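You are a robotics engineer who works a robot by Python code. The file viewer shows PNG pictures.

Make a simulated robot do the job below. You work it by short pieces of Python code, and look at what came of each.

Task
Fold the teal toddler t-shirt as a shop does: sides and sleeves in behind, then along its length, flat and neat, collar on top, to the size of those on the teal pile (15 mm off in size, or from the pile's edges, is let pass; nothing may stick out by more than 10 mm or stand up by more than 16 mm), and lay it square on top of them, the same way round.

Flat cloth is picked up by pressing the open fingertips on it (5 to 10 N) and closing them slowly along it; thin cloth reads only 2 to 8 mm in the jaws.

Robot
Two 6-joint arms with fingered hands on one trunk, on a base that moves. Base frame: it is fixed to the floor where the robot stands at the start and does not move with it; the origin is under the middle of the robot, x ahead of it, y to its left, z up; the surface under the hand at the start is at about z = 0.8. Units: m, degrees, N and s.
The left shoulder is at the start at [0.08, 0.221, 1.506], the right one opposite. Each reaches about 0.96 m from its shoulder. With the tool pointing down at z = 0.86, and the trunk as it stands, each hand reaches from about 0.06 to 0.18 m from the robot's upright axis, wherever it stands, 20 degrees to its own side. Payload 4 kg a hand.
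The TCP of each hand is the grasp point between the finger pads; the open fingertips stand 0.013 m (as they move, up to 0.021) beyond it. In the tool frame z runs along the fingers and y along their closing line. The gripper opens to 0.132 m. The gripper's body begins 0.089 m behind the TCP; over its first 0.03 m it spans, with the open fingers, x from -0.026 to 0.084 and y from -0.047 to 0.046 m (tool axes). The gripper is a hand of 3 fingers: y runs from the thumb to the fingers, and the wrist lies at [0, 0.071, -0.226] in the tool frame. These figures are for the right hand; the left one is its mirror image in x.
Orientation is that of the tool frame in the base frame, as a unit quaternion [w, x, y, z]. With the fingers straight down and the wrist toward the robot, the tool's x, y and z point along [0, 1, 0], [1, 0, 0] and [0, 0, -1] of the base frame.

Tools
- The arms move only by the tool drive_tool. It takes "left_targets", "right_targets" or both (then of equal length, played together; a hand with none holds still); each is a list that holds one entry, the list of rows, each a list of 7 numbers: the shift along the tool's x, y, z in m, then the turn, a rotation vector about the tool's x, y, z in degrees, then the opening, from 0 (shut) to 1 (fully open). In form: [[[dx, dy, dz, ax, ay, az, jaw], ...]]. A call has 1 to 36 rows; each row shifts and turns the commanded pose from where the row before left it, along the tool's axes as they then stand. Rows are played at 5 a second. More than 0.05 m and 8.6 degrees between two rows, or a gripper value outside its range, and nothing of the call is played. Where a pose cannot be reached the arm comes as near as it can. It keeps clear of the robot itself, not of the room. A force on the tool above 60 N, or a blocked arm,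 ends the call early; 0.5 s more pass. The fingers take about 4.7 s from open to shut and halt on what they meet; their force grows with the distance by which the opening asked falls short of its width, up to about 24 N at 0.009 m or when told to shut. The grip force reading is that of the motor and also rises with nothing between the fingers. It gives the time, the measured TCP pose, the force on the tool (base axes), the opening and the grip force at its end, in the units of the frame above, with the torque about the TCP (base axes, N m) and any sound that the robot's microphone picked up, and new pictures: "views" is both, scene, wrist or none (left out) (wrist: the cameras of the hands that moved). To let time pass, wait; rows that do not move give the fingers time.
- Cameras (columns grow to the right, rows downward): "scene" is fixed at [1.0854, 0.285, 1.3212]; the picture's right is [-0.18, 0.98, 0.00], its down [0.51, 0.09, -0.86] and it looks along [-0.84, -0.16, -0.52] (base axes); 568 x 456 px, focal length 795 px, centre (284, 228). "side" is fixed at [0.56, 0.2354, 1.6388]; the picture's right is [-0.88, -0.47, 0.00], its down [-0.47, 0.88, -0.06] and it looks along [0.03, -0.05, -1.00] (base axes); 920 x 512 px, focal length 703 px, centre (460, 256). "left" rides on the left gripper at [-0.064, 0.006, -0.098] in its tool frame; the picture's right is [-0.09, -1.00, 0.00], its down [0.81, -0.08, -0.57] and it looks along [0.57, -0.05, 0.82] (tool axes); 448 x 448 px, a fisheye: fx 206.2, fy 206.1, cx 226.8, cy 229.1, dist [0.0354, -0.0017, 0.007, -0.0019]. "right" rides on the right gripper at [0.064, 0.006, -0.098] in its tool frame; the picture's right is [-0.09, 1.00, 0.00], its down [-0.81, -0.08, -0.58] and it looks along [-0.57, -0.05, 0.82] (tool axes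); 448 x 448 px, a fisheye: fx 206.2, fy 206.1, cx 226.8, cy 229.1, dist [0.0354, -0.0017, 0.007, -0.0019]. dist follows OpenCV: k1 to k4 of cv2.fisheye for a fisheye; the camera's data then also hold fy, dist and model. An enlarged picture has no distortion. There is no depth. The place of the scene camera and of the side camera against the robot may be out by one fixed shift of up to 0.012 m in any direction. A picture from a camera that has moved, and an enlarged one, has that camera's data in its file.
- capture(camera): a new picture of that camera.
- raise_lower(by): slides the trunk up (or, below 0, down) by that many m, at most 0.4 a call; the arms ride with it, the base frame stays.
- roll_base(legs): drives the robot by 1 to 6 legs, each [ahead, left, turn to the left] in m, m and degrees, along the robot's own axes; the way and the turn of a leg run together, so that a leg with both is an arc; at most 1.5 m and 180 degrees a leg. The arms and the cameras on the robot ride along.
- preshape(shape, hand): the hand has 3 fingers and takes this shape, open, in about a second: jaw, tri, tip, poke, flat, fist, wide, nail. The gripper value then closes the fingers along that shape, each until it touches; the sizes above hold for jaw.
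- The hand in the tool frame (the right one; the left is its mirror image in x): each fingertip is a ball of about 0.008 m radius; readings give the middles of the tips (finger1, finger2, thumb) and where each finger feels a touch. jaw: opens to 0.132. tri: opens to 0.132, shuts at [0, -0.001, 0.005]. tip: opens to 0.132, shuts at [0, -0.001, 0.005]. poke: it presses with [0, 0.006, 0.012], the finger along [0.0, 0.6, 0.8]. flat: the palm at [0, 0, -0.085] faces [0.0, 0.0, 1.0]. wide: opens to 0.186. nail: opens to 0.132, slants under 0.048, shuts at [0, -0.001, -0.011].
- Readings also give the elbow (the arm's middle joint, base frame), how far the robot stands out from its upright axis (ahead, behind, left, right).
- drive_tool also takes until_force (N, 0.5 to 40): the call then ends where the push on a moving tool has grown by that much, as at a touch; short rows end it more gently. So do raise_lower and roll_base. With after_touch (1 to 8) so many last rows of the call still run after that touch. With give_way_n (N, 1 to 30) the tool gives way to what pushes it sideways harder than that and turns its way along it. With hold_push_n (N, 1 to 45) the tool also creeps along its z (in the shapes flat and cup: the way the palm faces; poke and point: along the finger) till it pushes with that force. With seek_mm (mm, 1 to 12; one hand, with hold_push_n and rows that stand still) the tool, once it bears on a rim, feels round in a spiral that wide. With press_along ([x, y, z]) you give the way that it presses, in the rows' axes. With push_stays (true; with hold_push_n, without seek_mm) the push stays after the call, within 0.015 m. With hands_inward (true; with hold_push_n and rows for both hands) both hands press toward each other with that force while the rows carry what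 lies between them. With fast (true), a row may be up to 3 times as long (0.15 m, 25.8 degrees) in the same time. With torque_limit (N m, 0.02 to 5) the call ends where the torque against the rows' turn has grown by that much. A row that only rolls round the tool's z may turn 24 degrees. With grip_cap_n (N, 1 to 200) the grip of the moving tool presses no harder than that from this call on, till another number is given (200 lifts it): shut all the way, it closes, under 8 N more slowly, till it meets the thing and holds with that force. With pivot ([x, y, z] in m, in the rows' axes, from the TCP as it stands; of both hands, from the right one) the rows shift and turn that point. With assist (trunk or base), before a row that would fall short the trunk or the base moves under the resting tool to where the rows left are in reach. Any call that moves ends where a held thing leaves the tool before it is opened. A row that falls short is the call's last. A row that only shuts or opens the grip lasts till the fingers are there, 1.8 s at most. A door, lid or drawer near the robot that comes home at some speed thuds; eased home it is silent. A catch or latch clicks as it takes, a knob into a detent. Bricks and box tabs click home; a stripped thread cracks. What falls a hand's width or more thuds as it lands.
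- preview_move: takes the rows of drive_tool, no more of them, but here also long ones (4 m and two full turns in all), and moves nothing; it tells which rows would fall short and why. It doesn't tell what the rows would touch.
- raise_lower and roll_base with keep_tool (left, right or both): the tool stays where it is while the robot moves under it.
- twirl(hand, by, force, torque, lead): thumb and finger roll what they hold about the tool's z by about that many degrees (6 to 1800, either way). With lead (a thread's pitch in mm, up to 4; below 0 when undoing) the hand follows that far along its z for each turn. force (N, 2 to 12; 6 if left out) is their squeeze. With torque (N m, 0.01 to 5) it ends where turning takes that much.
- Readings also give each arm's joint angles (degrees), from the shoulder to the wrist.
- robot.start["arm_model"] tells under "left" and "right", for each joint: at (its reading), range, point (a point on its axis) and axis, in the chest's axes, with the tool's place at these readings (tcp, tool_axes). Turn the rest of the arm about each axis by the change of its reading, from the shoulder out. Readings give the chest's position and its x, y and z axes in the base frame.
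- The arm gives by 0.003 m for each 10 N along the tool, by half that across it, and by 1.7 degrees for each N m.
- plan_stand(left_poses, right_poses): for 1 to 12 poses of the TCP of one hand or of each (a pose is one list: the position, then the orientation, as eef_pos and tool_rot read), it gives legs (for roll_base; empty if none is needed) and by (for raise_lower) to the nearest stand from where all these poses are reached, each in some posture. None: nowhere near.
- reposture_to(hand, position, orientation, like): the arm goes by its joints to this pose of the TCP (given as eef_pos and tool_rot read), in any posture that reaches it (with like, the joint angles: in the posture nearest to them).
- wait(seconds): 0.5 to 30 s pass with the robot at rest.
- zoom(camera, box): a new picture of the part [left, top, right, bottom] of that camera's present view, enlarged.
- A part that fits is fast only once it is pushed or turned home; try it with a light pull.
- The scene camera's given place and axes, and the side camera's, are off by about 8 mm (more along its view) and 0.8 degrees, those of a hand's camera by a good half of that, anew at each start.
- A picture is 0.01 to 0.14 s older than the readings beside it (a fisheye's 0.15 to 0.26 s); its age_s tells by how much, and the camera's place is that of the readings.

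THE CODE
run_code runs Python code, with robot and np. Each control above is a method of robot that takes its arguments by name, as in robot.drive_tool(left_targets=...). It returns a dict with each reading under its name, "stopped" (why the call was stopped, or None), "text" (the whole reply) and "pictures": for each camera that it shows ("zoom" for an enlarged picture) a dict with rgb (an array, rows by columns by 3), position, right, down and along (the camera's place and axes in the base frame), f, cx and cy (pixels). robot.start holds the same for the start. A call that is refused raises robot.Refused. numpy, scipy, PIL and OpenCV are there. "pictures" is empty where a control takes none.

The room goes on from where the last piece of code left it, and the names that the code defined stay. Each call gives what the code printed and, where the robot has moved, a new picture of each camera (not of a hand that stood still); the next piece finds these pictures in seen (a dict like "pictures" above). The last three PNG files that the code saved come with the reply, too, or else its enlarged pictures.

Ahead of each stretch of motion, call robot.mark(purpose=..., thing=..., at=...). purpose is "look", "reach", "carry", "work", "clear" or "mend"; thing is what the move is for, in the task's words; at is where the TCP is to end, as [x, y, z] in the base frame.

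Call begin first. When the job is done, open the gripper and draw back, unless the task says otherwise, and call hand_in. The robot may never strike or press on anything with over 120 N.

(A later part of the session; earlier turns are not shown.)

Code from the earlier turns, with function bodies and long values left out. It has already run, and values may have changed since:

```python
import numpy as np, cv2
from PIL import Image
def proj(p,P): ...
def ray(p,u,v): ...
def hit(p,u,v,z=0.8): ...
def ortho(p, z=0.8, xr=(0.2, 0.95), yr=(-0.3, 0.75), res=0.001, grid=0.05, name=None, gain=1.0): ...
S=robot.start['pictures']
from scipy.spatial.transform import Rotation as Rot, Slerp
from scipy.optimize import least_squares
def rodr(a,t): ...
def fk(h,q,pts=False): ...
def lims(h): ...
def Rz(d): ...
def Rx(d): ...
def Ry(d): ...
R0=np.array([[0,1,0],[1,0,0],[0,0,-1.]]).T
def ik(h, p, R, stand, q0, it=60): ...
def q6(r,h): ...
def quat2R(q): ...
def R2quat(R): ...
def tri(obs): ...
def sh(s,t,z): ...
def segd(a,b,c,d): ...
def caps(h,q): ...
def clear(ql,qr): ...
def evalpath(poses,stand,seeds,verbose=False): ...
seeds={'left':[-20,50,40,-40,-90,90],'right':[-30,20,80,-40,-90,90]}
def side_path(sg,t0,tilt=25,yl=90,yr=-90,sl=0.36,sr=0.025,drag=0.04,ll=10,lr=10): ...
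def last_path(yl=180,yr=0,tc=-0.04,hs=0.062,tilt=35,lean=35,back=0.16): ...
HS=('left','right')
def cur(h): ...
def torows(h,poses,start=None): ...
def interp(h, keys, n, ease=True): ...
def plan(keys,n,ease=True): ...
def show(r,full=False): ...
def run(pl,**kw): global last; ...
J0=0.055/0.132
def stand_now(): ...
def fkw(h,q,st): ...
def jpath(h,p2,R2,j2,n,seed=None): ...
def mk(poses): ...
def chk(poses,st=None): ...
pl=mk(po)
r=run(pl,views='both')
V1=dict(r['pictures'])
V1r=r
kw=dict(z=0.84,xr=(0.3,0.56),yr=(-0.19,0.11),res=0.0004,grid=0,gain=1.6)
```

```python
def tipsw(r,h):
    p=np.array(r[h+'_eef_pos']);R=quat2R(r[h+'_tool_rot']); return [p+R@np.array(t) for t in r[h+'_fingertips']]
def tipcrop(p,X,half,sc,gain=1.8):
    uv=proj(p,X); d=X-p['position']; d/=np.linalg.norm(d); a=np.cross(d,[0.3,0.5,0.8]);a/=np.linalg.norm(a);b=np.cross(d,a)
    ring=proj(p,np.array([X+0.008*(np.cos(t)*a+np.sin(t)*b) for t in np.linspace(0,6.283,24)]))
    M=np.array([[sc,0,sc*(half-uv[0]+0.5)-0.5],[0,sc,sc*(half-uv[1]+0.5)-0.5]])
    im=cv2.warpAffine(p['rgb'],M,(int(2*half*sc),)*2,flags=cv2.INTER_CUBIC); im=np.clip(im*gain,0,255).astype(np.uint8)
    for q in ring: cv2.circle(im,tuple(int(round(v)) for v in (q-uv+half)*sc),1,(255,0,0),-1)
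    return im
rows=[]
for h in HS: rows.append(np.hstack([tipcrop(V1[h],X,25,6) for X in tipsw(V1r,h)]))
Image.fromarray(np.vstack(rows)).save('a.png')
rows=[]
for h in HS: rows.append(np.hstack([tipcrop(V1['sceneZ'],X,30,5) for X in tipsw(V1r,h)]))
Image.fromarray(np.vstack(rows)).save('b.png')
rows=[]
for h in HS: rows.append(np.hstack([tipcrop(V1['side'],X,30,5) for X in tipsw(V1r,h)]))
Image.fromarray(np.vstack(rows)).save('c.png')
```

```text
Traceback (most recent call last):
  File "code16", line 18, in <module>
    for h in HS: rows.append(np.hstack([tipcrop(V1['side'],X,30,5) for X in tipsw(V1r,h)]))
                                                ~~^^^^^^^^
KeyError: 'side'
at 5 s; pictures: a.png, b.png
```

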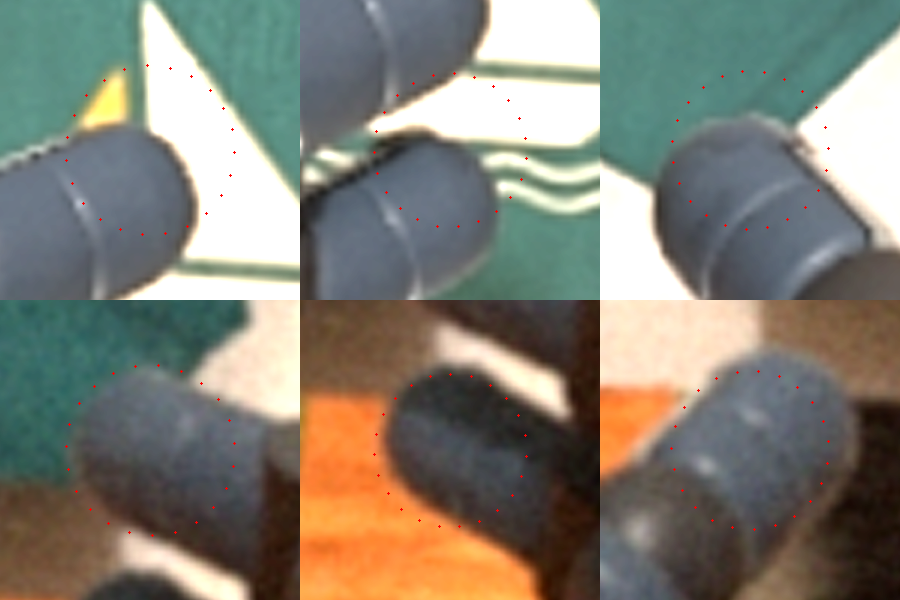

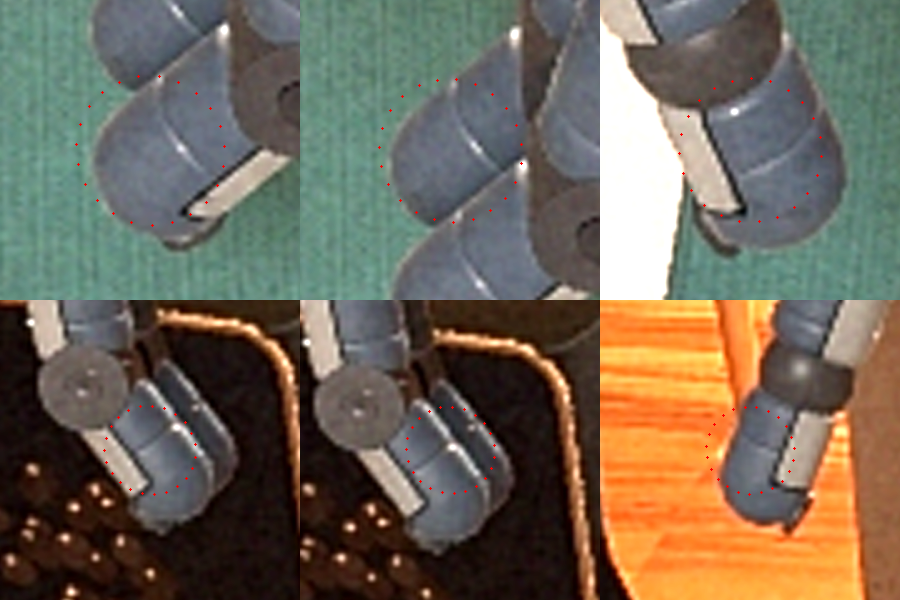

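```python
def oA(c,r): return np.array([0.78-r*0.0006,0.64-c*0.0006,0.8])
def oB(c,r): return np.array([0.56-r*0.0004,0.11-c*0.0004,0.84])
def oC(c,r): return np.array([0.95-r*0.001,0.75-c*0.001,0.8])
OBS=[]
def add(cam,p,f,d,sig=1.0):
    for k,v in d.items(): OBS.append((cam,p,k,proj(p,f(*v)),sig))
add('side',S['side'],oA,dict(sRt=(906,210),sRl=(828,353),apR=(766,327),hemR=(790,723),hullR=(604,334),sailR=(598,323),wUR=(619,386),wLR=(620,404),cL=(404,67),stip=(503,205),apL=(251,364),hullL=(416,346)),0.8)
add('scene',S['scene'],oA,dict(hullR=(587,342),hullL=(404,355),wUR=(602,393),wLR=(603,411),sailR=(581,331)),1)
for k,v in dict(hemR=(314.5,281),sRl=(249,411),apR=(289,429)).items(): OBS.append(('scene',S['scene'],k,np.array(v,float),1.5))
add('left',S['left'],oA,dict(cL=(382,71),cR=(554,62),stip=(480,213),hullR=(580,345),sailR=(574,334),wUR=(596,399),wLR=(596,416),sRt=(887,222),sRl=(808,371),apR=(745,342),hemL=(252,769),sLt=(66,270)))
add('left',V1['left'],oA,dict(cL=(385,77),cR=(560,67),stip=(485,221),hullR=(587,351),sailR=(581,340),wUR=(602,405),wLR=(604,423),sRt=(892,227),apR=(750,344),hemR=(768,743),sLt=(68,280),sLl=(159,414),apL=(229,378)))
add('right',V1['right'],oA,dict(sRl=(816,358),apR=(756,335),hemR=(778,717),wLR=(616,411),wUR=(615,393)))
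add('right',S['right'],oC,dict(sRt=(644,299),sRl=(602,386),apR=(563,370),hemR=(577,602)))
add('side',S['side'],oB,dict(Pf=(617,190),Pn=(638,421),Py=(243,320),Pt=(383,305)))
add('scene',S['scene'],oB,dict(Pf=(549,150),Pn=(571,376),Py=(196,283),Pt=(330,276)))
add('right',S['right'],oB,dict(Pf=(568,175),Py=(218,300),Pt=(350,291)))
add('right',V1['right'],oB,dict(Pf=(581,205),Pn=(600,422),Py=(229,325),Pt=(358,316)),1.5)
KN=[]
for cam,p,h,offs,sg in [('left',V1['left'],'left',[(-5.3,8.7),(-4.2,10.2),(-2.5,8)],1.5),('right',V1['right'],'right',[(0,-0.3),(1.2,-2),(4.7,-3.3)],1.5),('scene',V1['sceneZ'],'left',[(3.2,3.2),(2,2),(4.4,5.2)],2),('scene',V1['sceneZ'],'right',[(4.4,8.4),None,(3,7)],2)]:
    for X,o in zip(tipsw(V1r,h),offs):
        if o is not None: KN.append((cam,p,X,proj(p,X)+o,sg))
CAMS=['side','scene','left','right']
def corr(p,c):
    A=np.array([p['right'],p['down'],p['along']]).T; A2=A@Rot.from_rotvec(c[3:]).as_matrix(); q=dict(p)
    q['position']=p['position']+A@c[:3]; q['right'],q['down'],q['along']=A2.T; return q
def BA():
    global CAL,PT,ZT
    names=sorted({o[2] for o in OBS}); x0=[np.zeros(24),[0.8]]
    for n in names:
        o=[o for o in OBS if o[2]==n][0]; x0.append(hit(o[1],*o[3],0.84 if n[0]=='P' else 0.8))
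    x0=np.concatenate(x0)
    def f(x):
        C={c:x[6*i:6*i+6] for i,c in enumerate(CAMS)}; X={n:x[25+3*i:28+3*i] for i,n in enumerate(names)}; r=[]
        for cam,p,n,uv,s in OBS: r+=list((proj(corr(p,C[cam]),X[n])-uv)/s)
        for cam,p,Xk,uv,s in KN: r+=list((proj(corr(p,C[cam]),Xk)-uv)/s)
        for c in CAMS:
            sp,sr=(0.010,0.8) if c in('side','scene') else (0.004,0.45)
            r+=list(C[c][:3]/sp)+list(C[c][3:]/np.radians(sr))
        for n in names:
            if n[0]!='P': r.append((X[n][2]-x[24])/(0.004 if n=='sRl' else 0.0007))
        r.append((x[24]-ZPRI[0])/ZPRI[1])
        return np.array(r)
    s=least_squares(f,x0,x_scale=0.001); x=s.x
    CAL={c:x[6*i:6*i+6] for i,c in enumerate(CAMS)}; PT={n:x[25+3*i:28+3*i] for i,n in enumerate(names)}; ZT=x[24]
    print('rms',np.sqrt(np.mean(s.fun**2)),'z',ZT)
    for c in CAMS: print(c,(CAL[c][:3]*1000).round(1),np.degrees(CAL[c][3:]).round(2))
    for n in names: print(n,PT[n].round(4))
ZPRI=(0.802,0.01); BA()
def C(cam,p): return corr(p,CAL[cam])
```

```text
rms 0.4356791892396829 z 0.8037904628489109
side [ 1.4  4.  11.9] [-0.3  -0.15  0.11]
scene [ 0.8 -1.7 -4.5] [ 0.18 -0.26  0.55]
left [ 1.3 -6.2  3.5] [-0.41  0.37 -0.22]
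right [-1.3  1.5 -4.9] [-0.06 -0.06  0.08]
Pf [ 0.4813 -0.1267  0.8322]
Pn [ 0.3901 -0.1341  0.834 ]
Pt [ 0.4357 -0.0327  0.836 ]
Py [0.4304 0.0215 0.8338]
apL [0.5592 0.4921 0.8037]
apR [0.5798 0.189  0.8038]
cL [0.7344 0.4015 0.8037]
cR [0.7412 0.3008 0.8038]
hemL [0.3265 0.4742 0.8038]
hemR [0.3476 0.1757 0.804 ]
hullL [0.5696 0.3941 0.8038]
hullR [0.5764 0.284  0.8038]
sLl [0.5388 0.532  0.8038]
sLt [0.6167 0.5844 0.8038]
sRl [0.5643 0.1514 0.8053]
sRt [0.6494 0.1067 0.8038]
sailR [0.5829 0.2875 0.8038]
stip [0.6524 0.3433 0.8038]
wLR [0.535  0.2744 0.8038]
wUR [0.5455 0.2749 0.8038]
at 5 s; pictures: none, as the robot has not moved
```

```python
def teal(im):
    f=im.astype(float); return ((f[...,1]>f[...,0]*1.18+2)&(f[...,2]>f[...,0]*1.05)).astype(np.uint8)
def outline(p,z,xr,yr,res=0.0005):
    im=ortho(p,z=z,xr=xr,yr=yr,res=res,grid=0); m=cv2.morphologyEx(teal(cv2.GaussianBlur(im,(0,0),1)),cv2.MORPH_CLOSE,np.ones((5,5),np.uint8))
    cs,_=cv2.findContours(m,cv2.RETR_EXTERNAL,cv2.CHAIN_APPROX_NONE); c=max(cs,key=cv2.contourArea)[:,0]
    return np.c_[xr[1]-c[:,1]*res,yr[1]-c[:,0]*res]
PILE=outline(C('side',V1['pileS']),0.828,(0.3,0.56),(-0.19,0.11))
PILE2=outline(C('right',V1['right']),0.832,(0.3,0.56),(-0.19,0.11))
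for O in (PILE,PILE2):
    print(cv2.minAreaRect((O*1000).astype(np.float32)))
    for a in (0,2,4):
        Q=O@Rz(a)[:2,:2]; print(a,Q.min(0).round(4),Q.max(0).round(4),(Q.max(0)-Q.min(0)).round(4))
ortho(C('side',V1['pileS']),z=0.828,xr=(0.3,0.56),yr=(-0.19,0.11),res=0.0004,grid=0.02,gain=1.6,name='a.png')
ANG=3.85; HEM=np.array([0.337,0.3255,0])
for n in PT:
    if n[0]!='P': print(n,((PT[n]-HEM)@Rz(ANG))[:2].round(4))
```

```text
((429.4501037597656, -35.36076354980469), (178.02513122558594, 196.12158203125), 3.4777865409851074)
0 [ 0.3425 -0.136 ] [0.5205 0.0665] [0.178  0.2025]
2 [ 0.3398 -0.1495] [0.5176 0.0494] [0.1779 0.1989]
4 [ 0.3366 -0.1629] [0.5157 0.0333] [0.1791 0.1962]
((427.582763671875, -33.84968566894531), (171.11941528320312, 189.88059997558594), 4.600095748901367)
0 [ 0.3445 -0.132 ] [0.5155 0.0665] [0.171  0.1985]
2 [ 0.3419 -0.1456] [0.5128 0.0493] [0.1709 0.1949]
4 [ 0.3389 -0.159 ] [0.51   0.0321] [0.1711 0.1911]
apL [0.2329 0.1513]
apR [ 0.233  -0.1525]
cL [0.4016 0.0492]
cR [ 0.4016 -0.0518]
hemL [-0.0005  0.1491]
hemR [ 0.0005 -0.1502]
hullL [0.2367 0.0529]
hullR [ 0.2361 -0.0575]
sLl [0.2152 0.1925]
sLt [0.2965 0.2395]
sRl [ 0.2151 -0.189 ]
sRt [ 0.297  -0.2393]
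sailR [ 0.2428 -0.0544]
stip [ 0.3159 -0.0034]
wLR [ 0.1941 -0.0643]
wUR [ 0.2047 -0.0645]
at 5 s; pictures: a.png
```

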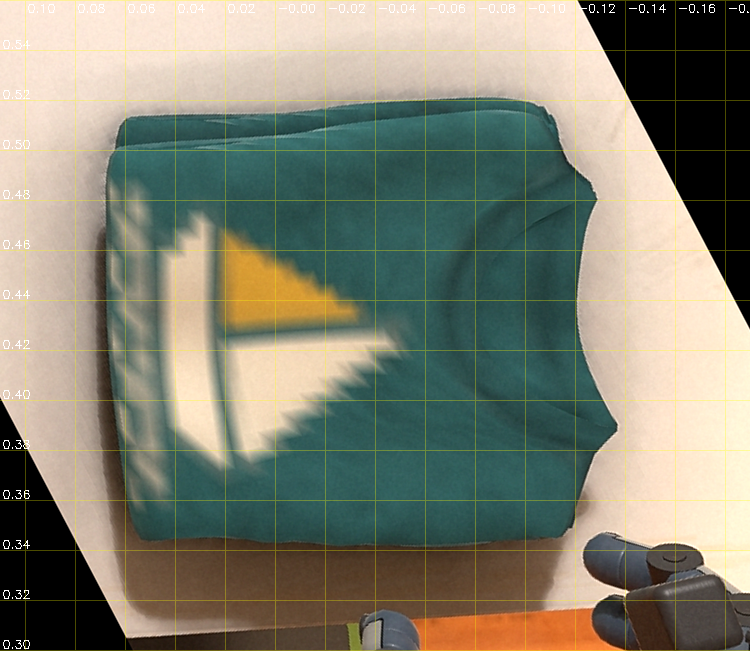

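```python
robot.mark(purpose='reach',thing='teal toddler t-shirt, right side fold line',at=[0.368,0.24,0.82])
r=robot.roll_base(legs=[[-0.009,0.33,-10]],keep_tool='left'); last=r; show(r,True)
```

```text
clock: 11.9
left_eef_pos: [0.694, 0.2764, 0.9915]
left_tool_rot: [-0.002, -0.03, 1.0, 0.002]
left_contact_force: [0.1, 1.5, 0.3]
left_torque: [-0.2, 0.0, 0.02]
left_gripper_width: 0.0543
left_grasp_force: 0.1
left_shape: jaw
left_fingertips: [[-0.0111, 0.0353, 0.0046], [0.0118, 0.0359, 0.0046], [0.0004, -0.036, 0.0035]]
left_joint angles: [-9.7, 33.9, 0.0, 62.9, 36.7, -81.0, 112.2]
left_elbow: [0.363, 0.461, 1.216]
right_eef_pos: [0.3713, 0.2496, 0.9858]
right_tool_rot: [0.025, 0.992, 0.032, 0.12]
right_contact_force: [-0.1, -0.1, -0.5]
right_torque: [0.05, -0.03, 0.0]
right_gripper_width: 0.0552
right_grasp_force: 0.0
right_shape: jaw
right_fingertips: [[0.0121, 0.0358, 0.0054], [-0.012, 0.0358, 0.006], [-0.0001, -0.0367, 0.0037]]
right_joint angles: [-27.6, -15.8, 0.0, 124.7, 32.3, -86.7, 103.7]
right_elbow: [-0.001, 0.086, 1.135]
trunk travel left (down, up): [-0.758, 0.082]
robot x, y, heading: [0.0235, 0.3382, -9.7]
stands out: [0.76, 0.29, 0.3, 0.32]
chest position: [0.0234, 0.3367, 1.5058]
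chest axes: [[0.9857, -0.1688, -0.0022], [0.1688, 0.9857, 0.0001], [0.0022, -0.0005, 1.0]]
at 12 s; pictures: scene, right, left, side
```

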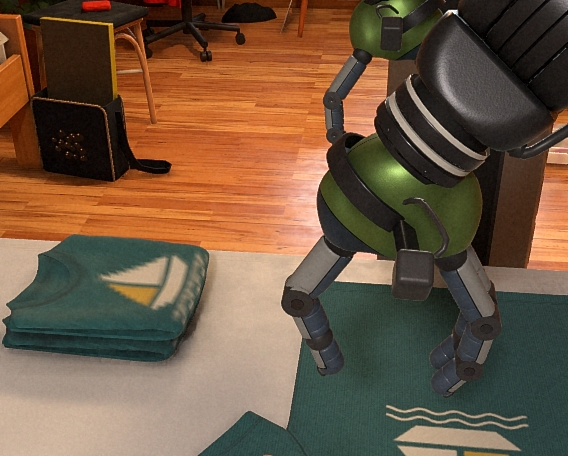

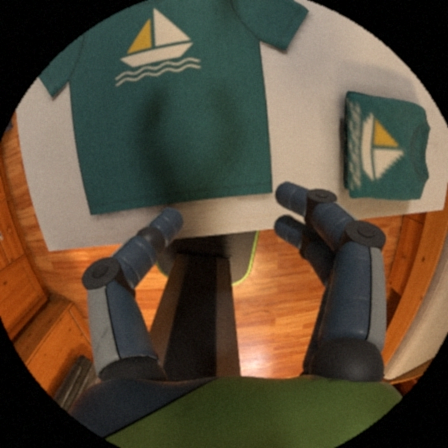

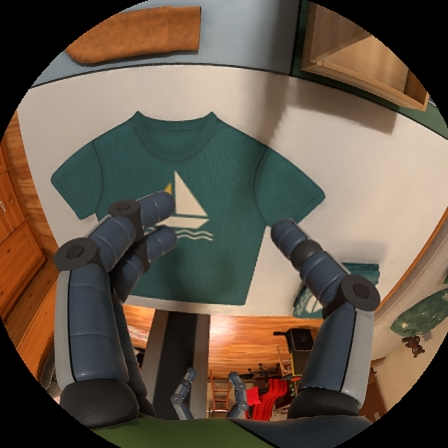

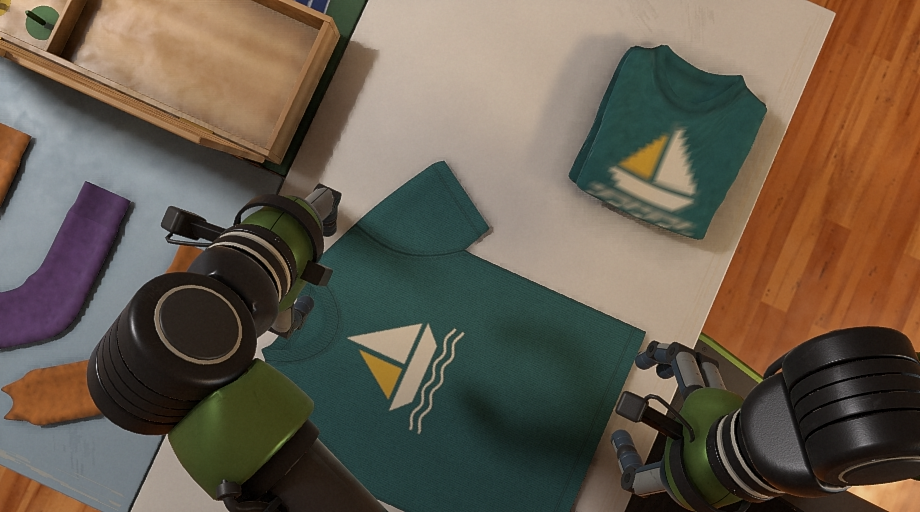

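```python
def w2o(X,xr,yr,res): return (int(round((yr[1]-X[1])/res)),int(round((xr[1]-X[0])/res)))
def view(cam,p,name=None,z=0.804,xr=(0.27,0.78),yr=(0.08,0.64),res=0.0006,pts=(),lines=(),grid=0,gain=1.3):
    im=ortho(C(cam,p),z=z,xr=xr,yr=yr,res=res,grid=grid,gain=gain)
    for X in pts: cv2.circle(im,w2o(X,xr,yr,res),3,(255,0,0),-1)
    for L in lines: cv2.polylines(im,[np.array([w2o(X,xr,yr,res) for X in L])],False,(255,60,60),1)
    if name: Image.fromarray(im).save(name)
    return im
pts=[PT[n] for n in PT if n[0]!='P']
view('left',seen['left'],'a.png',pts=pts);view('right',seen['right'],'b.png',pts=pts)
PA=side_path(-1,-0.087,sl=0.355,drag=0.035);PB=side_path(1,0.087-0.035,sl=0.352,drag=0)
st=stand_now()
for zc in (1.34,1.36,1.38,1.40):
    s2=st[:3]+(zc,); print(zc,np.round(evalpath(PA,s2,seeds),3),np.round(evalpath(PB,s2,seeds),3))
evalpath(PA,st[:3]+(1.38,),seeds,True);evalpath(PB,st[:3]+(1.38,),seeds,True)
```

```text
1.34 [5.068 0.03 ] [-22.401   0.052]
1.36 [6.324 0.03 ] [-1.955  0.002]
1.38 [4.29  0.029] [2.769e+00 2.000e-03]
1.4 [-9.05   0.029] [5.821e+00 5.000e-03]
[-11.  34.  63.  36. -78. 112.] [-22. -10. 121.  40. -99. 108.] 0.13
[-11.  37.  49.  38. -72. 107.] [-21.  -9. 112.  40. -95. 104.] 0.145
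[ -4.  27.  79.  37. -87. 110.] [-37.  -6. 123.  34. -93. 120.] 0.089
[   4.   26.   95.   39. -101.  111.] [-50.   4. 127.  26. -98. 135.] 0.029
[-11.  29.  77.  21. -86. 115.] [-25. -12. 125.  48. -89. 107.] 0.096
[-23.  53.  21.  10. -60. 122.] [   1.  -12.  106.   65. -103.   81.] 0.182
[-25.  46.  42.   7. -71. 126.] [   5.  -12.  115.   67. -107.   85.] 0.151
[  2.  25.  77.  39. -90. 105.] [-45.  -2. 114.  32. -87. 125.] 0.055
[  2.  27.  65.  39. -85. 100.] [-44.  -2. 105.  34. -82. 122.] 0.07
[ -6.  28.  78.  36. -86. 111.] [-33.  -8. 124.  35. -95. 118.] 0.1
[-14.  34.  82.  31. -87. 121.] [ -19.   -6.  138.   42. -112.  115.] 0.113
[  1.  22.  83.  50. -83. 102.] [-46.  -5. 123.  17. -95. 125.] 0.074
[ 12.  23.  64.  66. -84.  81.] [-58.   4.  99.   6. -88. 135.] 0.023
[ 14.  20.  76.  66. -88.  86.] [-61.   6. 105.   3. -94. 137.] 0.002
at 12 s; pictures: a.png, b.png
```

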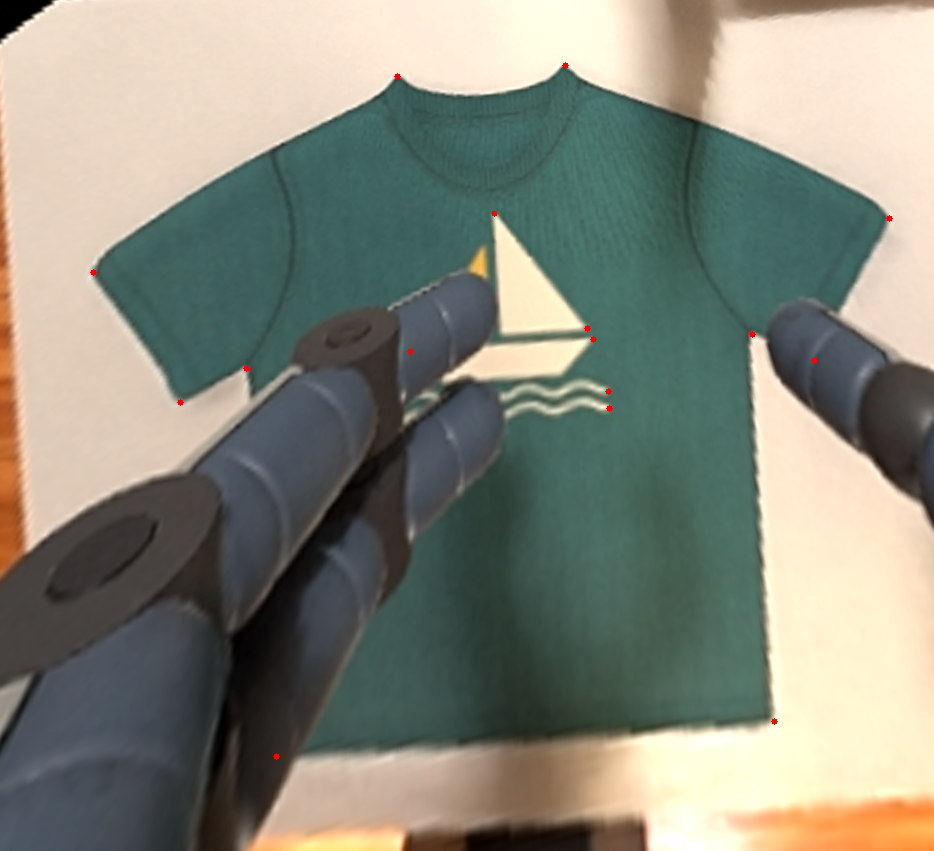

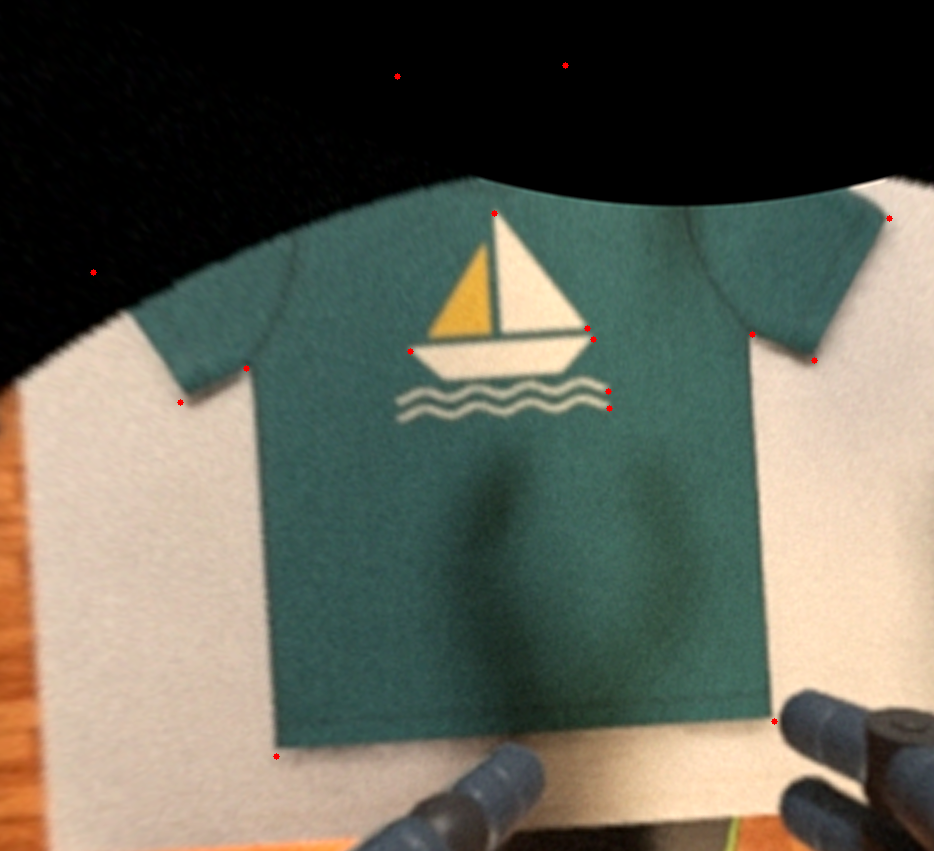

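```python
M=0.087; SL,SR=0.354,0.028
RL=Rz(ANG+90)@R0; RR=Rz(ANG-90)@R0
robot.mark(purpose='reach',thing='teal toddler t-shirt, right side fold line',at=[float(v) for v in sh(SL,-M,0.816)])
r=robot.raise_lower(by=-0.128); last=r; show(r)
po={'left':interp('left',[(sh(SL,-M,0.824),RL,J0)],6),'right':interp('right',[(sh(SR,-M,0.824),RR,J0)],6)}
pl=mk(po); t=robot.preview_move(**pl)['text']; print(t)
if 'every row' in t:
    r=run(pl,views='both'); show(r); print(sh(SL,-M,0.824),sh(SR,-M,0.824))
```

```text
t 14.2 stopped None
left [0.6935, 0.2762, 0.8644] F [0.3, 1.0, 1.0] w 0.0543 g 0.1 q [-9.8, 33.9, 0.0, 63.0, 36.7, -81.1, 112.2] tips [[-0.0111, 0.0353, 0.0046], [0.0118, 0.0359, 0.0046], [0.0004, -0.036, 0.0035]]
right [0.3713, 0.2496, 0.8586] F [-0.2, 0.0, -0.5] w 0.0552 g 0.0 q [-27.6, -15.8, 0.0, 124.7, 32.3, -86.8, 103.7] tips [[0.0121, 0.0358, 0.0054], [-0.012, 0.0358, 0.006], [-0.0001, -0.0367, 0.0037]]
base [0.0235, 0.338, -9.7] chest [0.0229, 0.3367, 1.3783]
left max step 0.009 m 0.1 deg min z 0.824
right max step 0.007 m 2.9 deg min z 0.824
every row is in reach
left fingertips at the last pose, as now bent (base frame): [[0.706, 0.299, 0.818], [0.683, 0.297, 0.818], [0.699, 0.227, 0.819]]
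right fingertips at the last pose, as now bent (base frame): [[0.386, 0.206, 0.818], [0.362, 0.204, 0.818], [0.369, 0.278, 0.82]]
t 16.6 stopped None
left [0.6969, 0.2638, 0.8226] F [0.0, 1.0, 1.0] w 0.0543 g 0.2 q [-10.7, 35.8, 0.0, 52.7, 38.0, -73.4, 108.1] tips [[-0.0111, 0.0353, 0.0046], [0.0118, 0.0359, 0.0046], [0.0004, -0.036, 0.0035]]
right [0.3709, 0.2402, 0.8232] F [0.0, -0.2, 0.2] w 0.0552 g 0.1 q [-21.3, -9.2, 0.0, 113.5, 39.8, -95.9, 105.2] tips [[0.0121, 0.0358, 0.0054], [-0.012, 0.0358, 0.006], [-0.0001, -0.0367, 0.0037]]
base [0.0235, 0.338, -9.7] chest [0.0234, 0.3366, 1.3783]
[0.69604269 0.26246553 0.824     ] [0.37077839 0.24057639 0.824     ]
at 17 s; pictures: scene, right, left, side
```

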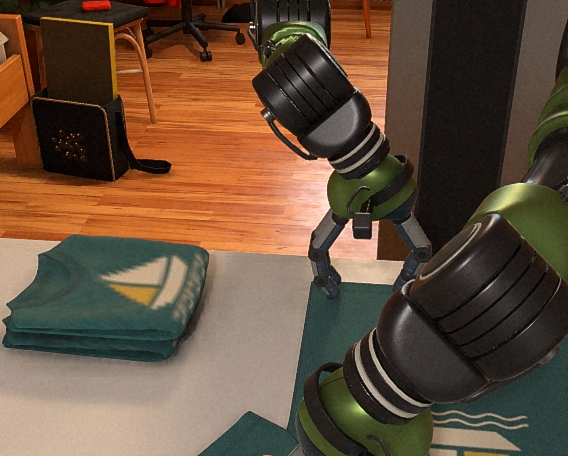

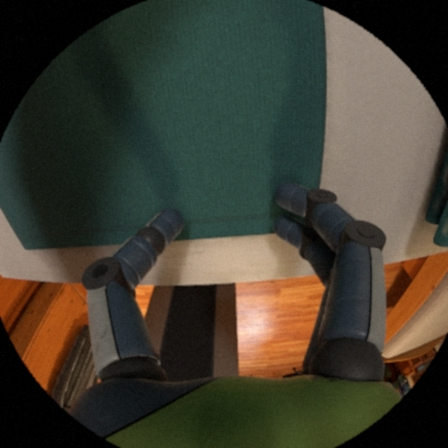

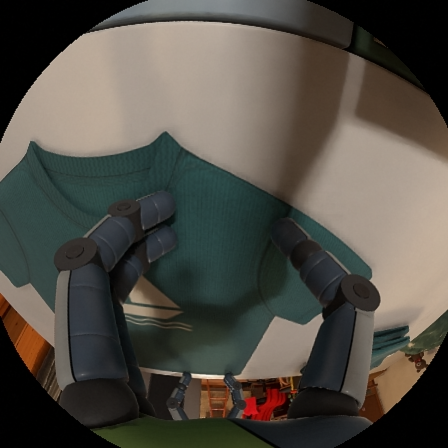

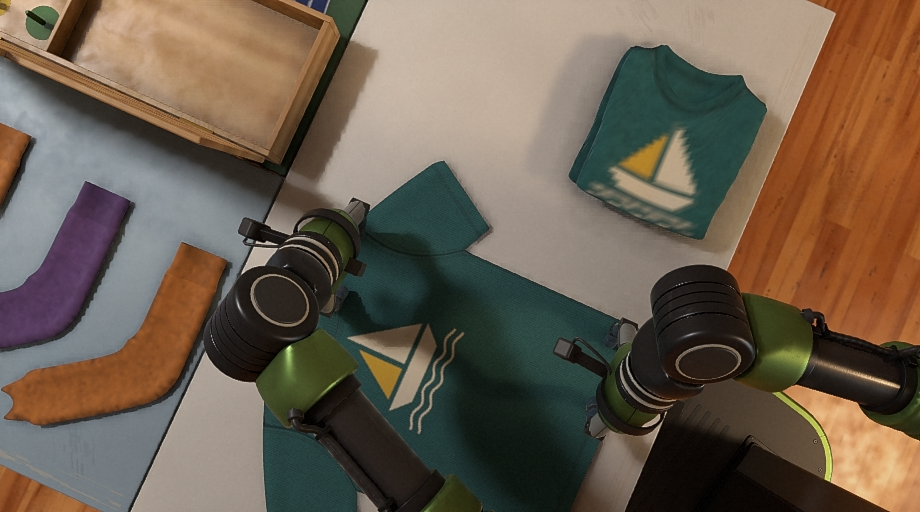

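```python
robot.mark(purpose='reach',thing='teal toddler t-shirt, pinch on the right side fold line',at=[float(v) for v in sh(SL,-M,0.814)])
still=[[0,0,0,0,0,0,J0]]*7
r=run({'left_targets':[still],'right_targets':[still]},hold_push_n=7,views='none'); show(r,True)
```

```text
clock: 18.7
left_eef_pos: [0.697, 0.2632, 0.8158]
left_tool_rot: [-0.001, -0.034, 0.999, 0.0]
left_contact_force: [0.5, 0.7, 4.7]
left_mean force: [0.28, 1.03, 2.42]
left_torque: [-0.01, 0.07, 0.01]
left_gripper_width: 0.0549
left_grasp_force: 0.0
left_shape: jaw
left_fingertips: [[-0.0111, 0.0353, 0.0046], [0.0118, 0.0359, 0.0046], [0.0004, -0.036, 0.0035]]
left_joint angles: [-10.8, 36.3, 0.0, 50.6, 38.0, -72.2, 107.2]
left_elbow: [0.373, 0.453, 1.099]
right_eef_pos: [0.3706, 0.2399, 0.8151]
right_tool_rot: [0.002, 0.999, 0.032, 0.0]
right_contact_force: [-0.4, -1.1, 7.2]
right_mean force: [-0.27, -0.39, 4.34]
right_torque: [-0.23, -0.05, 0.0]
right_gripper_width: 0.056
right_grasp_force: 0.0
right_shape: jaw
right_fingertips: [[0.0125, 0.0362, 0.005], [-0.0114, 0.036, 0.0047], [-0.0001, -0.0367, 0.0037]]
right_joint angles: [-21.4, -9.3, 0.0, 112.2, 39.4, -94.8, 104.4]
right_elbow: [0.039, 0.101, 1.002]
left joints allow a turn about the tool's z of: [30.0, -50.0]
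right joints allow a turn about the tool's z of: [60.0, -30.0]
trunk travel left (down, up): [-0.63, 0.21]
robot x, y, heading: [0.0235, 0.338, -9.7]
stands out: [0.77, 0.29, 0.3, 0.31]
chest position: [0.0222, 0.3366, 1.3784]
chest axes: [[0.9857, -0.1687, -0.0016], [0.1687, 0.9857, 0.0002], [0.0015, -0.0005, 1.0]]
at 19 s; pictures: scene, right, left, side
```

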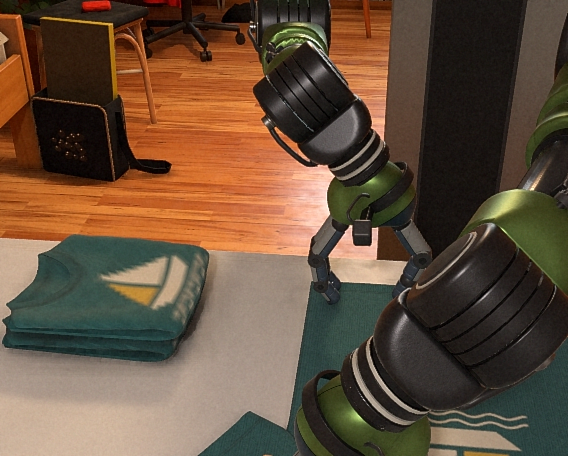

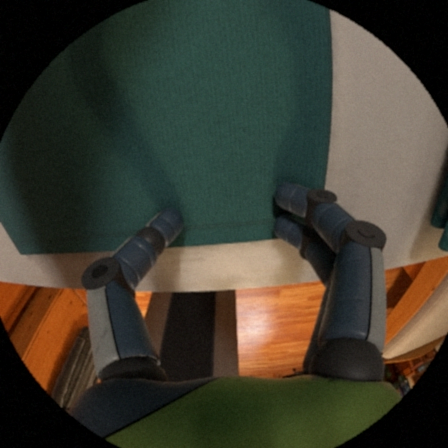

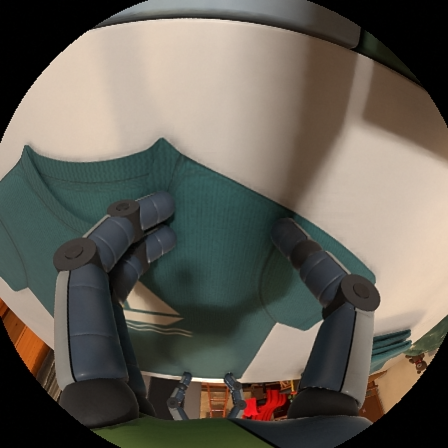

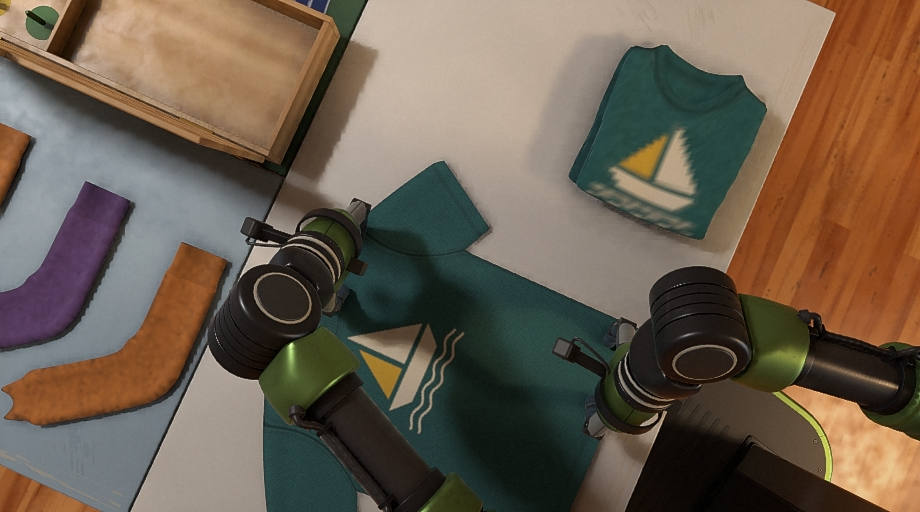

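```python
def pinch_rows(sy,j0,n=13,tilt=-1.2,pre=3,post=3,shift=None):
    shift=(j0*0.132-0.006)/2 if shift is None else shift
    rows=[[0,0,0,tilt/2 if i<2 else 0,0,0,j0] for i in range(pre)]
    for i in range(n): rows.append([0,sy*shift/n,0,0,0,0,j0*(1-(i+1)/n)])
    rows+=[[0,0,0,0,0,0,0]]*post
    return rows
robot.mark(purpose='work',thing='teal toddler t-shirt, pinch up the right side fold line',at=[float(v) for v in sh(SL,-M+0.025,0.815)])
r=run({'left_targets':[pinch_rows(1,J0)],'right_targets':[pinch_rows(-1,J0)]},hold_push_n=8,views='both'); show(r,True)
```

```text
clock: 23.1
left_eef_pos: [0.6955, 0.2864, 0.8131]
left_tool_rot: [0.0, -0.035, 0.999, 0.009]
left_contact_force: [-0.4, -1.2, 8.0]
left_mean force: [-0.77, -1.55, 8.28]
left_torque: [-0.04, -0.01, 0.02]
left_gripper_width: 0.0109
left_grasp_force: 23.9
left_shape: jaw
left_fingertips: [[-0.0122, 0.0078, 0.0031], [0.0124, 0.0077, 0.0037], [0.0006, -0.0068, 0.0004]]
left_joint angles: [-9.0, 34.6, 0.0, 53.3, 37.1, -74.2, 106.6]
left_elbow: [0.367, 0.463, 1.091]
right_eef_pos: [0.3693, 0.2646, 0.8123]
right_tool_rot: [0.01, 0.999, 0.031, 0.002]
right_contact_force: [0.1, -2.3, 9.1]
right_mean force: [-0.08, -2.4, 8.48]
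right_torque: [-0.1, -0.1, -0.01]
right_gripper_width: 0.0126
right_grasp_force: 24.3
right_shape: jaw
right_fingertips: [[0.012, 0.0088, 0.003], [-0.0123, 0.0097, 0.003], [-0.0002, -0.0057, -0.001]]
right_joint angles: [-26.5, -8.6, 0.0, 111.2, 37.5, -91.6, 107.9]
right_elbow: [0.044, 0.101, 1.002]
left joints allow a turn about the tool's z of: [40.0, -50.0]
right joints allow a turn about the tool's z of: [60.0, -30.0]
trunk travel left (down, up): [-0.63, 0.21]
robot x, y, heading: [0.0235, 0.338, -9.7]
stands out: [0.76, 0.29, 0.3, 0.32]
chest position: [0.0216, 0.3362, 1.3784]
chest axes: [[0.9857, -0.1687, -0.0011], [0.1687, 0.9857, 0.0006], [0.001, -0.0008, 1.0]]
at 23 s; pictures: scene, right, left, side
```

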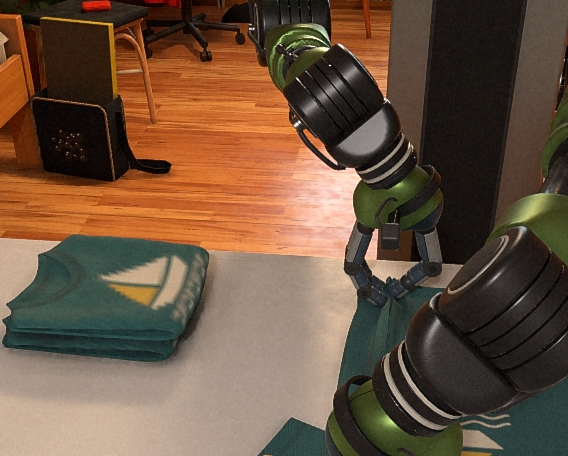

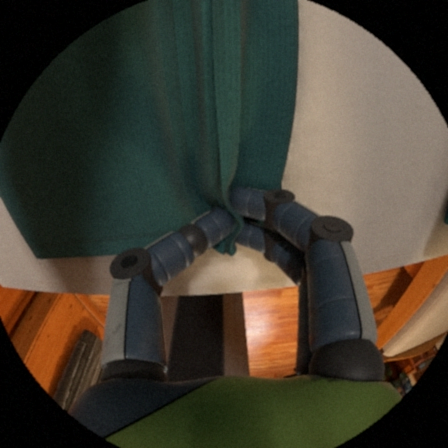

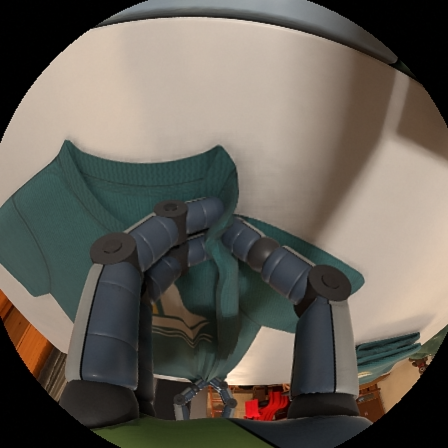

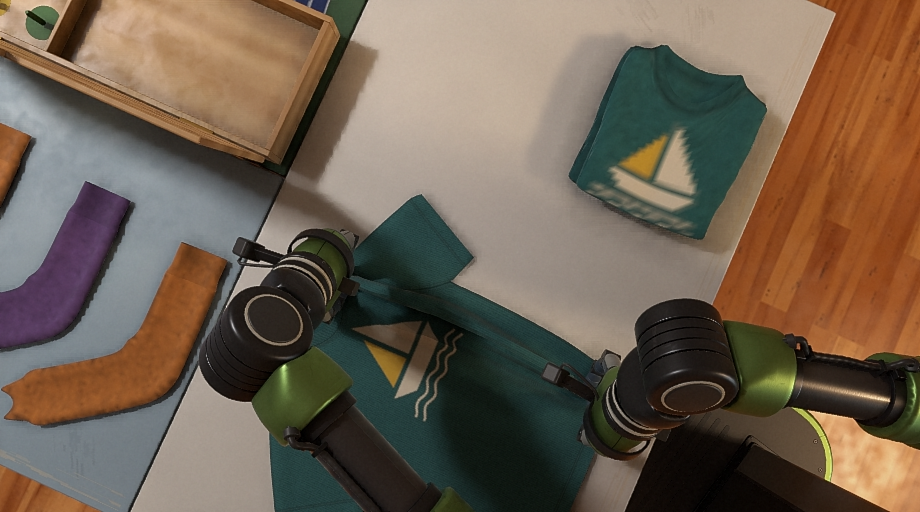

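```python
def zz(cam,box,name,gain=1.6,sc=1.5):
    z=robot.zoom(camera=cam,box=box)['pictures']['zoom']; im=np.clip(z['rgb']*gain,0,255).astype(np.uint8)
    Image.fromarray(cv2.resize(im,None,fx=sc,fy=sc,interpolation=cv2.INTER_CUBIC)).save(name); return z
zz('right',[150,120,310,280],'a.png',2.2);zz('left',[140,130,310,330],'b.png',2);zz('scene',[320,230,460,380],'c.png',2)
```

```text
at 23 s; pictures: a.png, b.png, c.png
```

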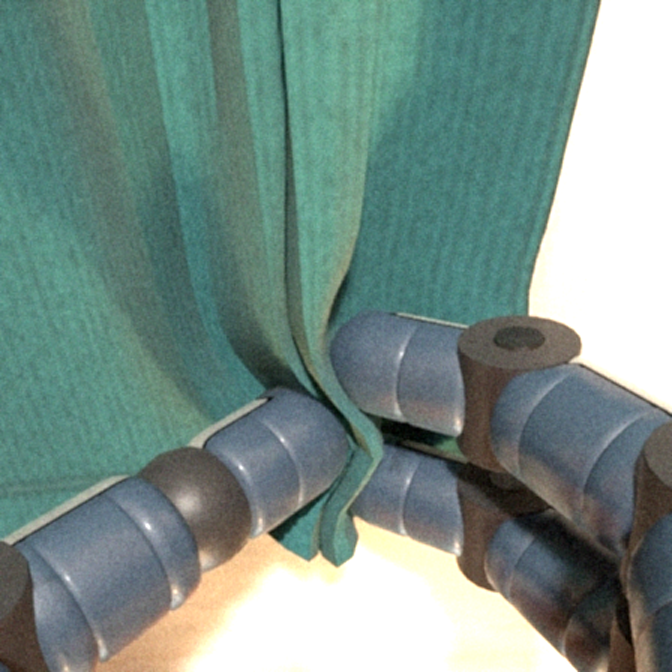

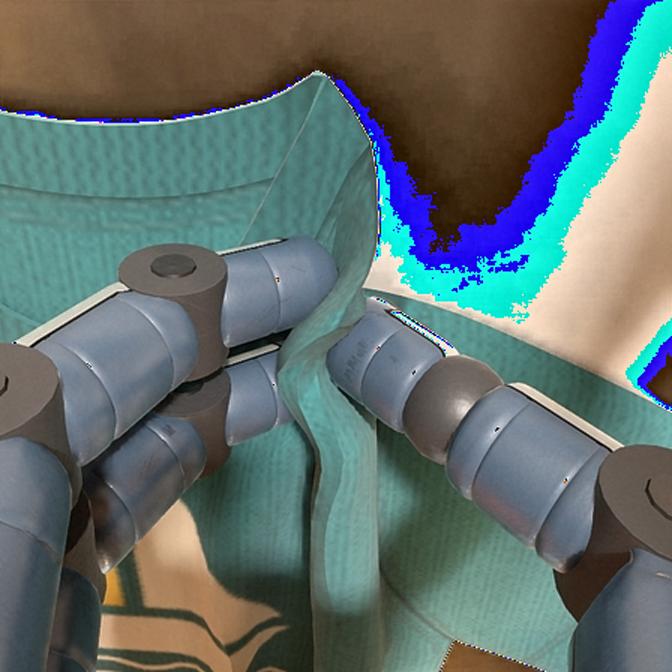

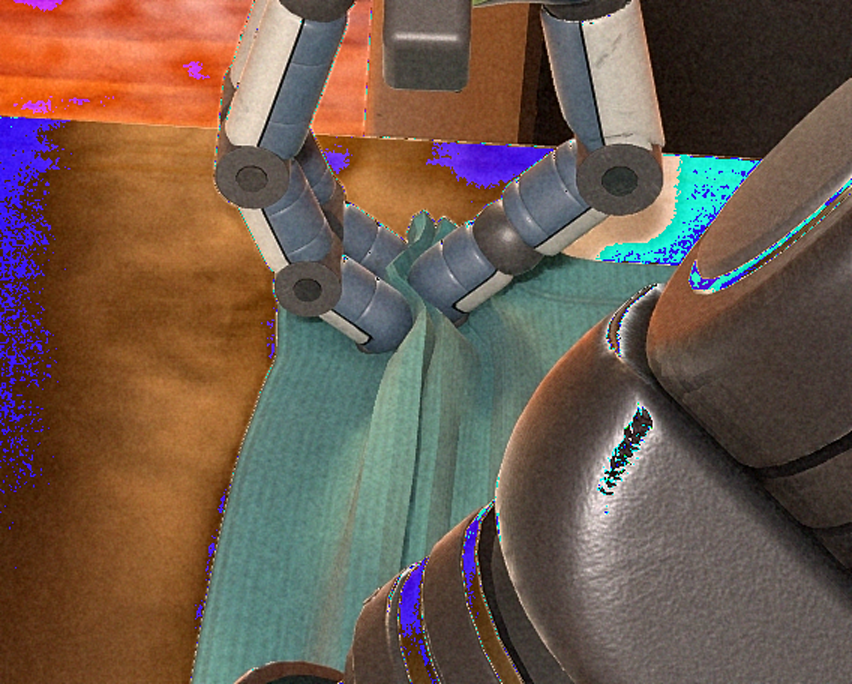

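```python
def zz(cam,box,name,gain=1.6,sc=1.5):
    z=robot.zoom(camera=cam,box=box)['pictures']['zoom']; im=np.clip(255*(z['rgb']/255.)**(1/gain),0,255).astype(np.uint8)
    Image.fromarray(cv2.resize(im,None,fx=sc,fy=sc,interpolation=cv2.INTER_CUBIC)).save(name); return z
def both(path,n,sl,sr,ease=True,ll=0,lr=0):
    # path: (t,z,tilt about the line,jaw,lean share)
    keys={'left':[],'right':[]}
    for (t,z,tl,j,f) in path:
        T=Rz(ANG)@Rx(tl)
        keys['left'].append((sh(sl,t,z),Rz(ANG)@Ry(-ll*f)@Rx(tl)@Rz(90)@R0,j)); keys['right'].append((sh(sr,t,z),Rz(ANG)@Ry(-lr*f)@Rx(tl)@Rz(-90)@R0,j))
    return {h:interp(h,keys[h],n,ease) for h in HS}
for h in HS: print(h,((cur(h)[0]-HEM)@Rz(ANG)).round(4))
po=both([(-0.028,0.86,0,0,0),(0.018,0.91,0,0,0),(0.064,0.955,0,0,0)],12,SL+0.002,SR-0.001)
pl=mk(po); t=robot.preview_move(**pl)['text']; print(t)
if 'every row' in t:
    robot.mark(purpose='work',thing='teal toddler t-shirt, fold the right side and sleeve in behind',at=[float(v) for v in sh(SL,-0.09,0.82)])
    r=run(pl,views='both'); show(r)
```

```text
left [ 0.3551 -0.0631  0.8131]
right [ 0.0281 -0.0629  0.8123]
left max step 0.022 m 0.3 deg min z 0.820
right max step 0.022 m 0.3 deg min z 0.820
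every row is in reach
left fingertips at the last pose, as now bent (base frame): [[0.699, 0.423, 0.948], [0.675, 0.422, 0.948], [0.688, 0.408, 0.951]]
right fingertips at the last pose, as now bent (base frame): [[0.372, 0.384, 0.949], [0.349, 0.382, 0.949], [0.359, 0.398, 0.953]]
t 26.5 stopped None
left [0.6878, 0.4154, 0.9514] F [-0.7, 0.5, 0.4] w 0.0095 g 23.7 q [3.8, 29.9, 0.0, 84.5, 40.2, -102.5, 113.2] tips [[-0.0122, 0.0078, 0.0031], [0.0124, 0.0077, 0.0037], [0.0005, -0.0062, 0.0003]]
right [0.3597, 0.3925, 0.9521] F [0.2, -0.4, -0.3] w 0.0101 g 24.1 q [-45.3, 5.0, 0.0, 121.0, 34.0, -100.1, 135.5] tips [[0.0122, 0.0086, 0.0027], [-0.0123, 0.0097, 0.003], [-0.0001, -0.0063, 0.0001]]
base [0.0235, 0.338, -9.7] chest [0.0236, 0.3377, 1.3783]
at 27 s; pictures: scene, right, left, side
```

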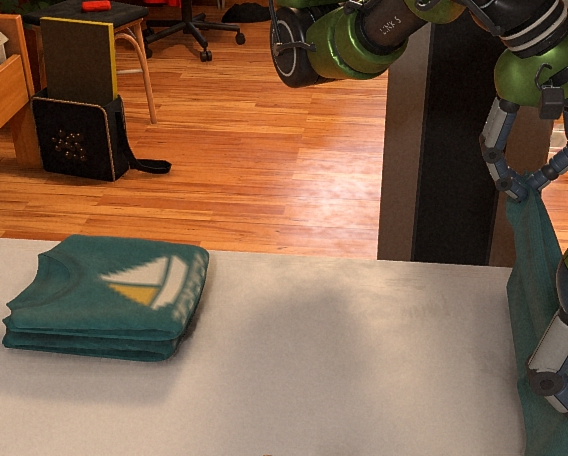

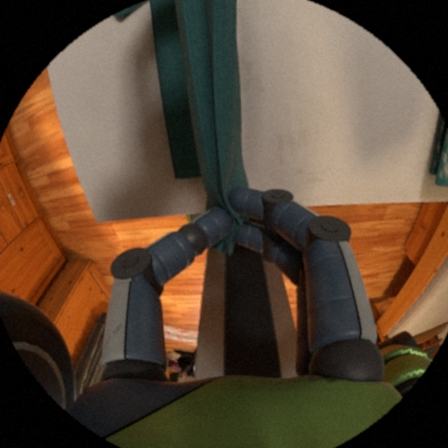

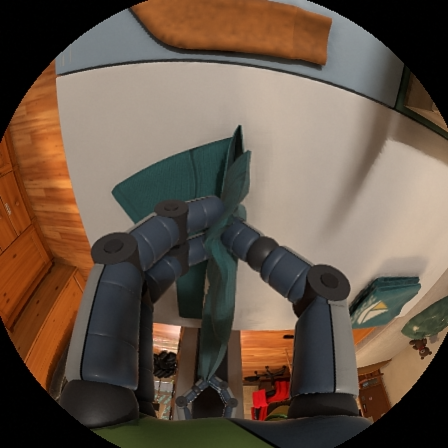

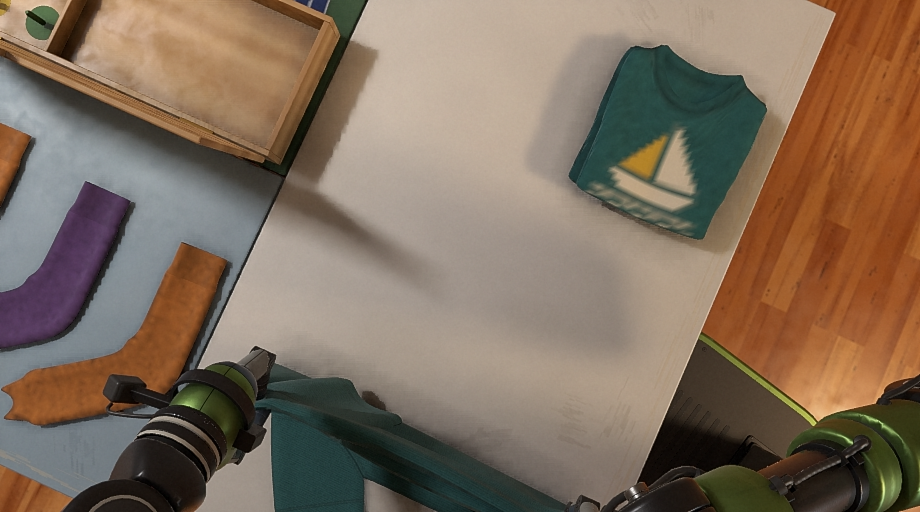

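```python
zz('side',[220,320,560,512],'a.png',1.8,1.2);zz('scene',[420,160,568,456],'b.png',1.8,1.8);zz('left',[140,100,320,400],'c.png',1.8,1.8)
```

```text
at 27 s; pictures: a.png, b.png, c.png
```

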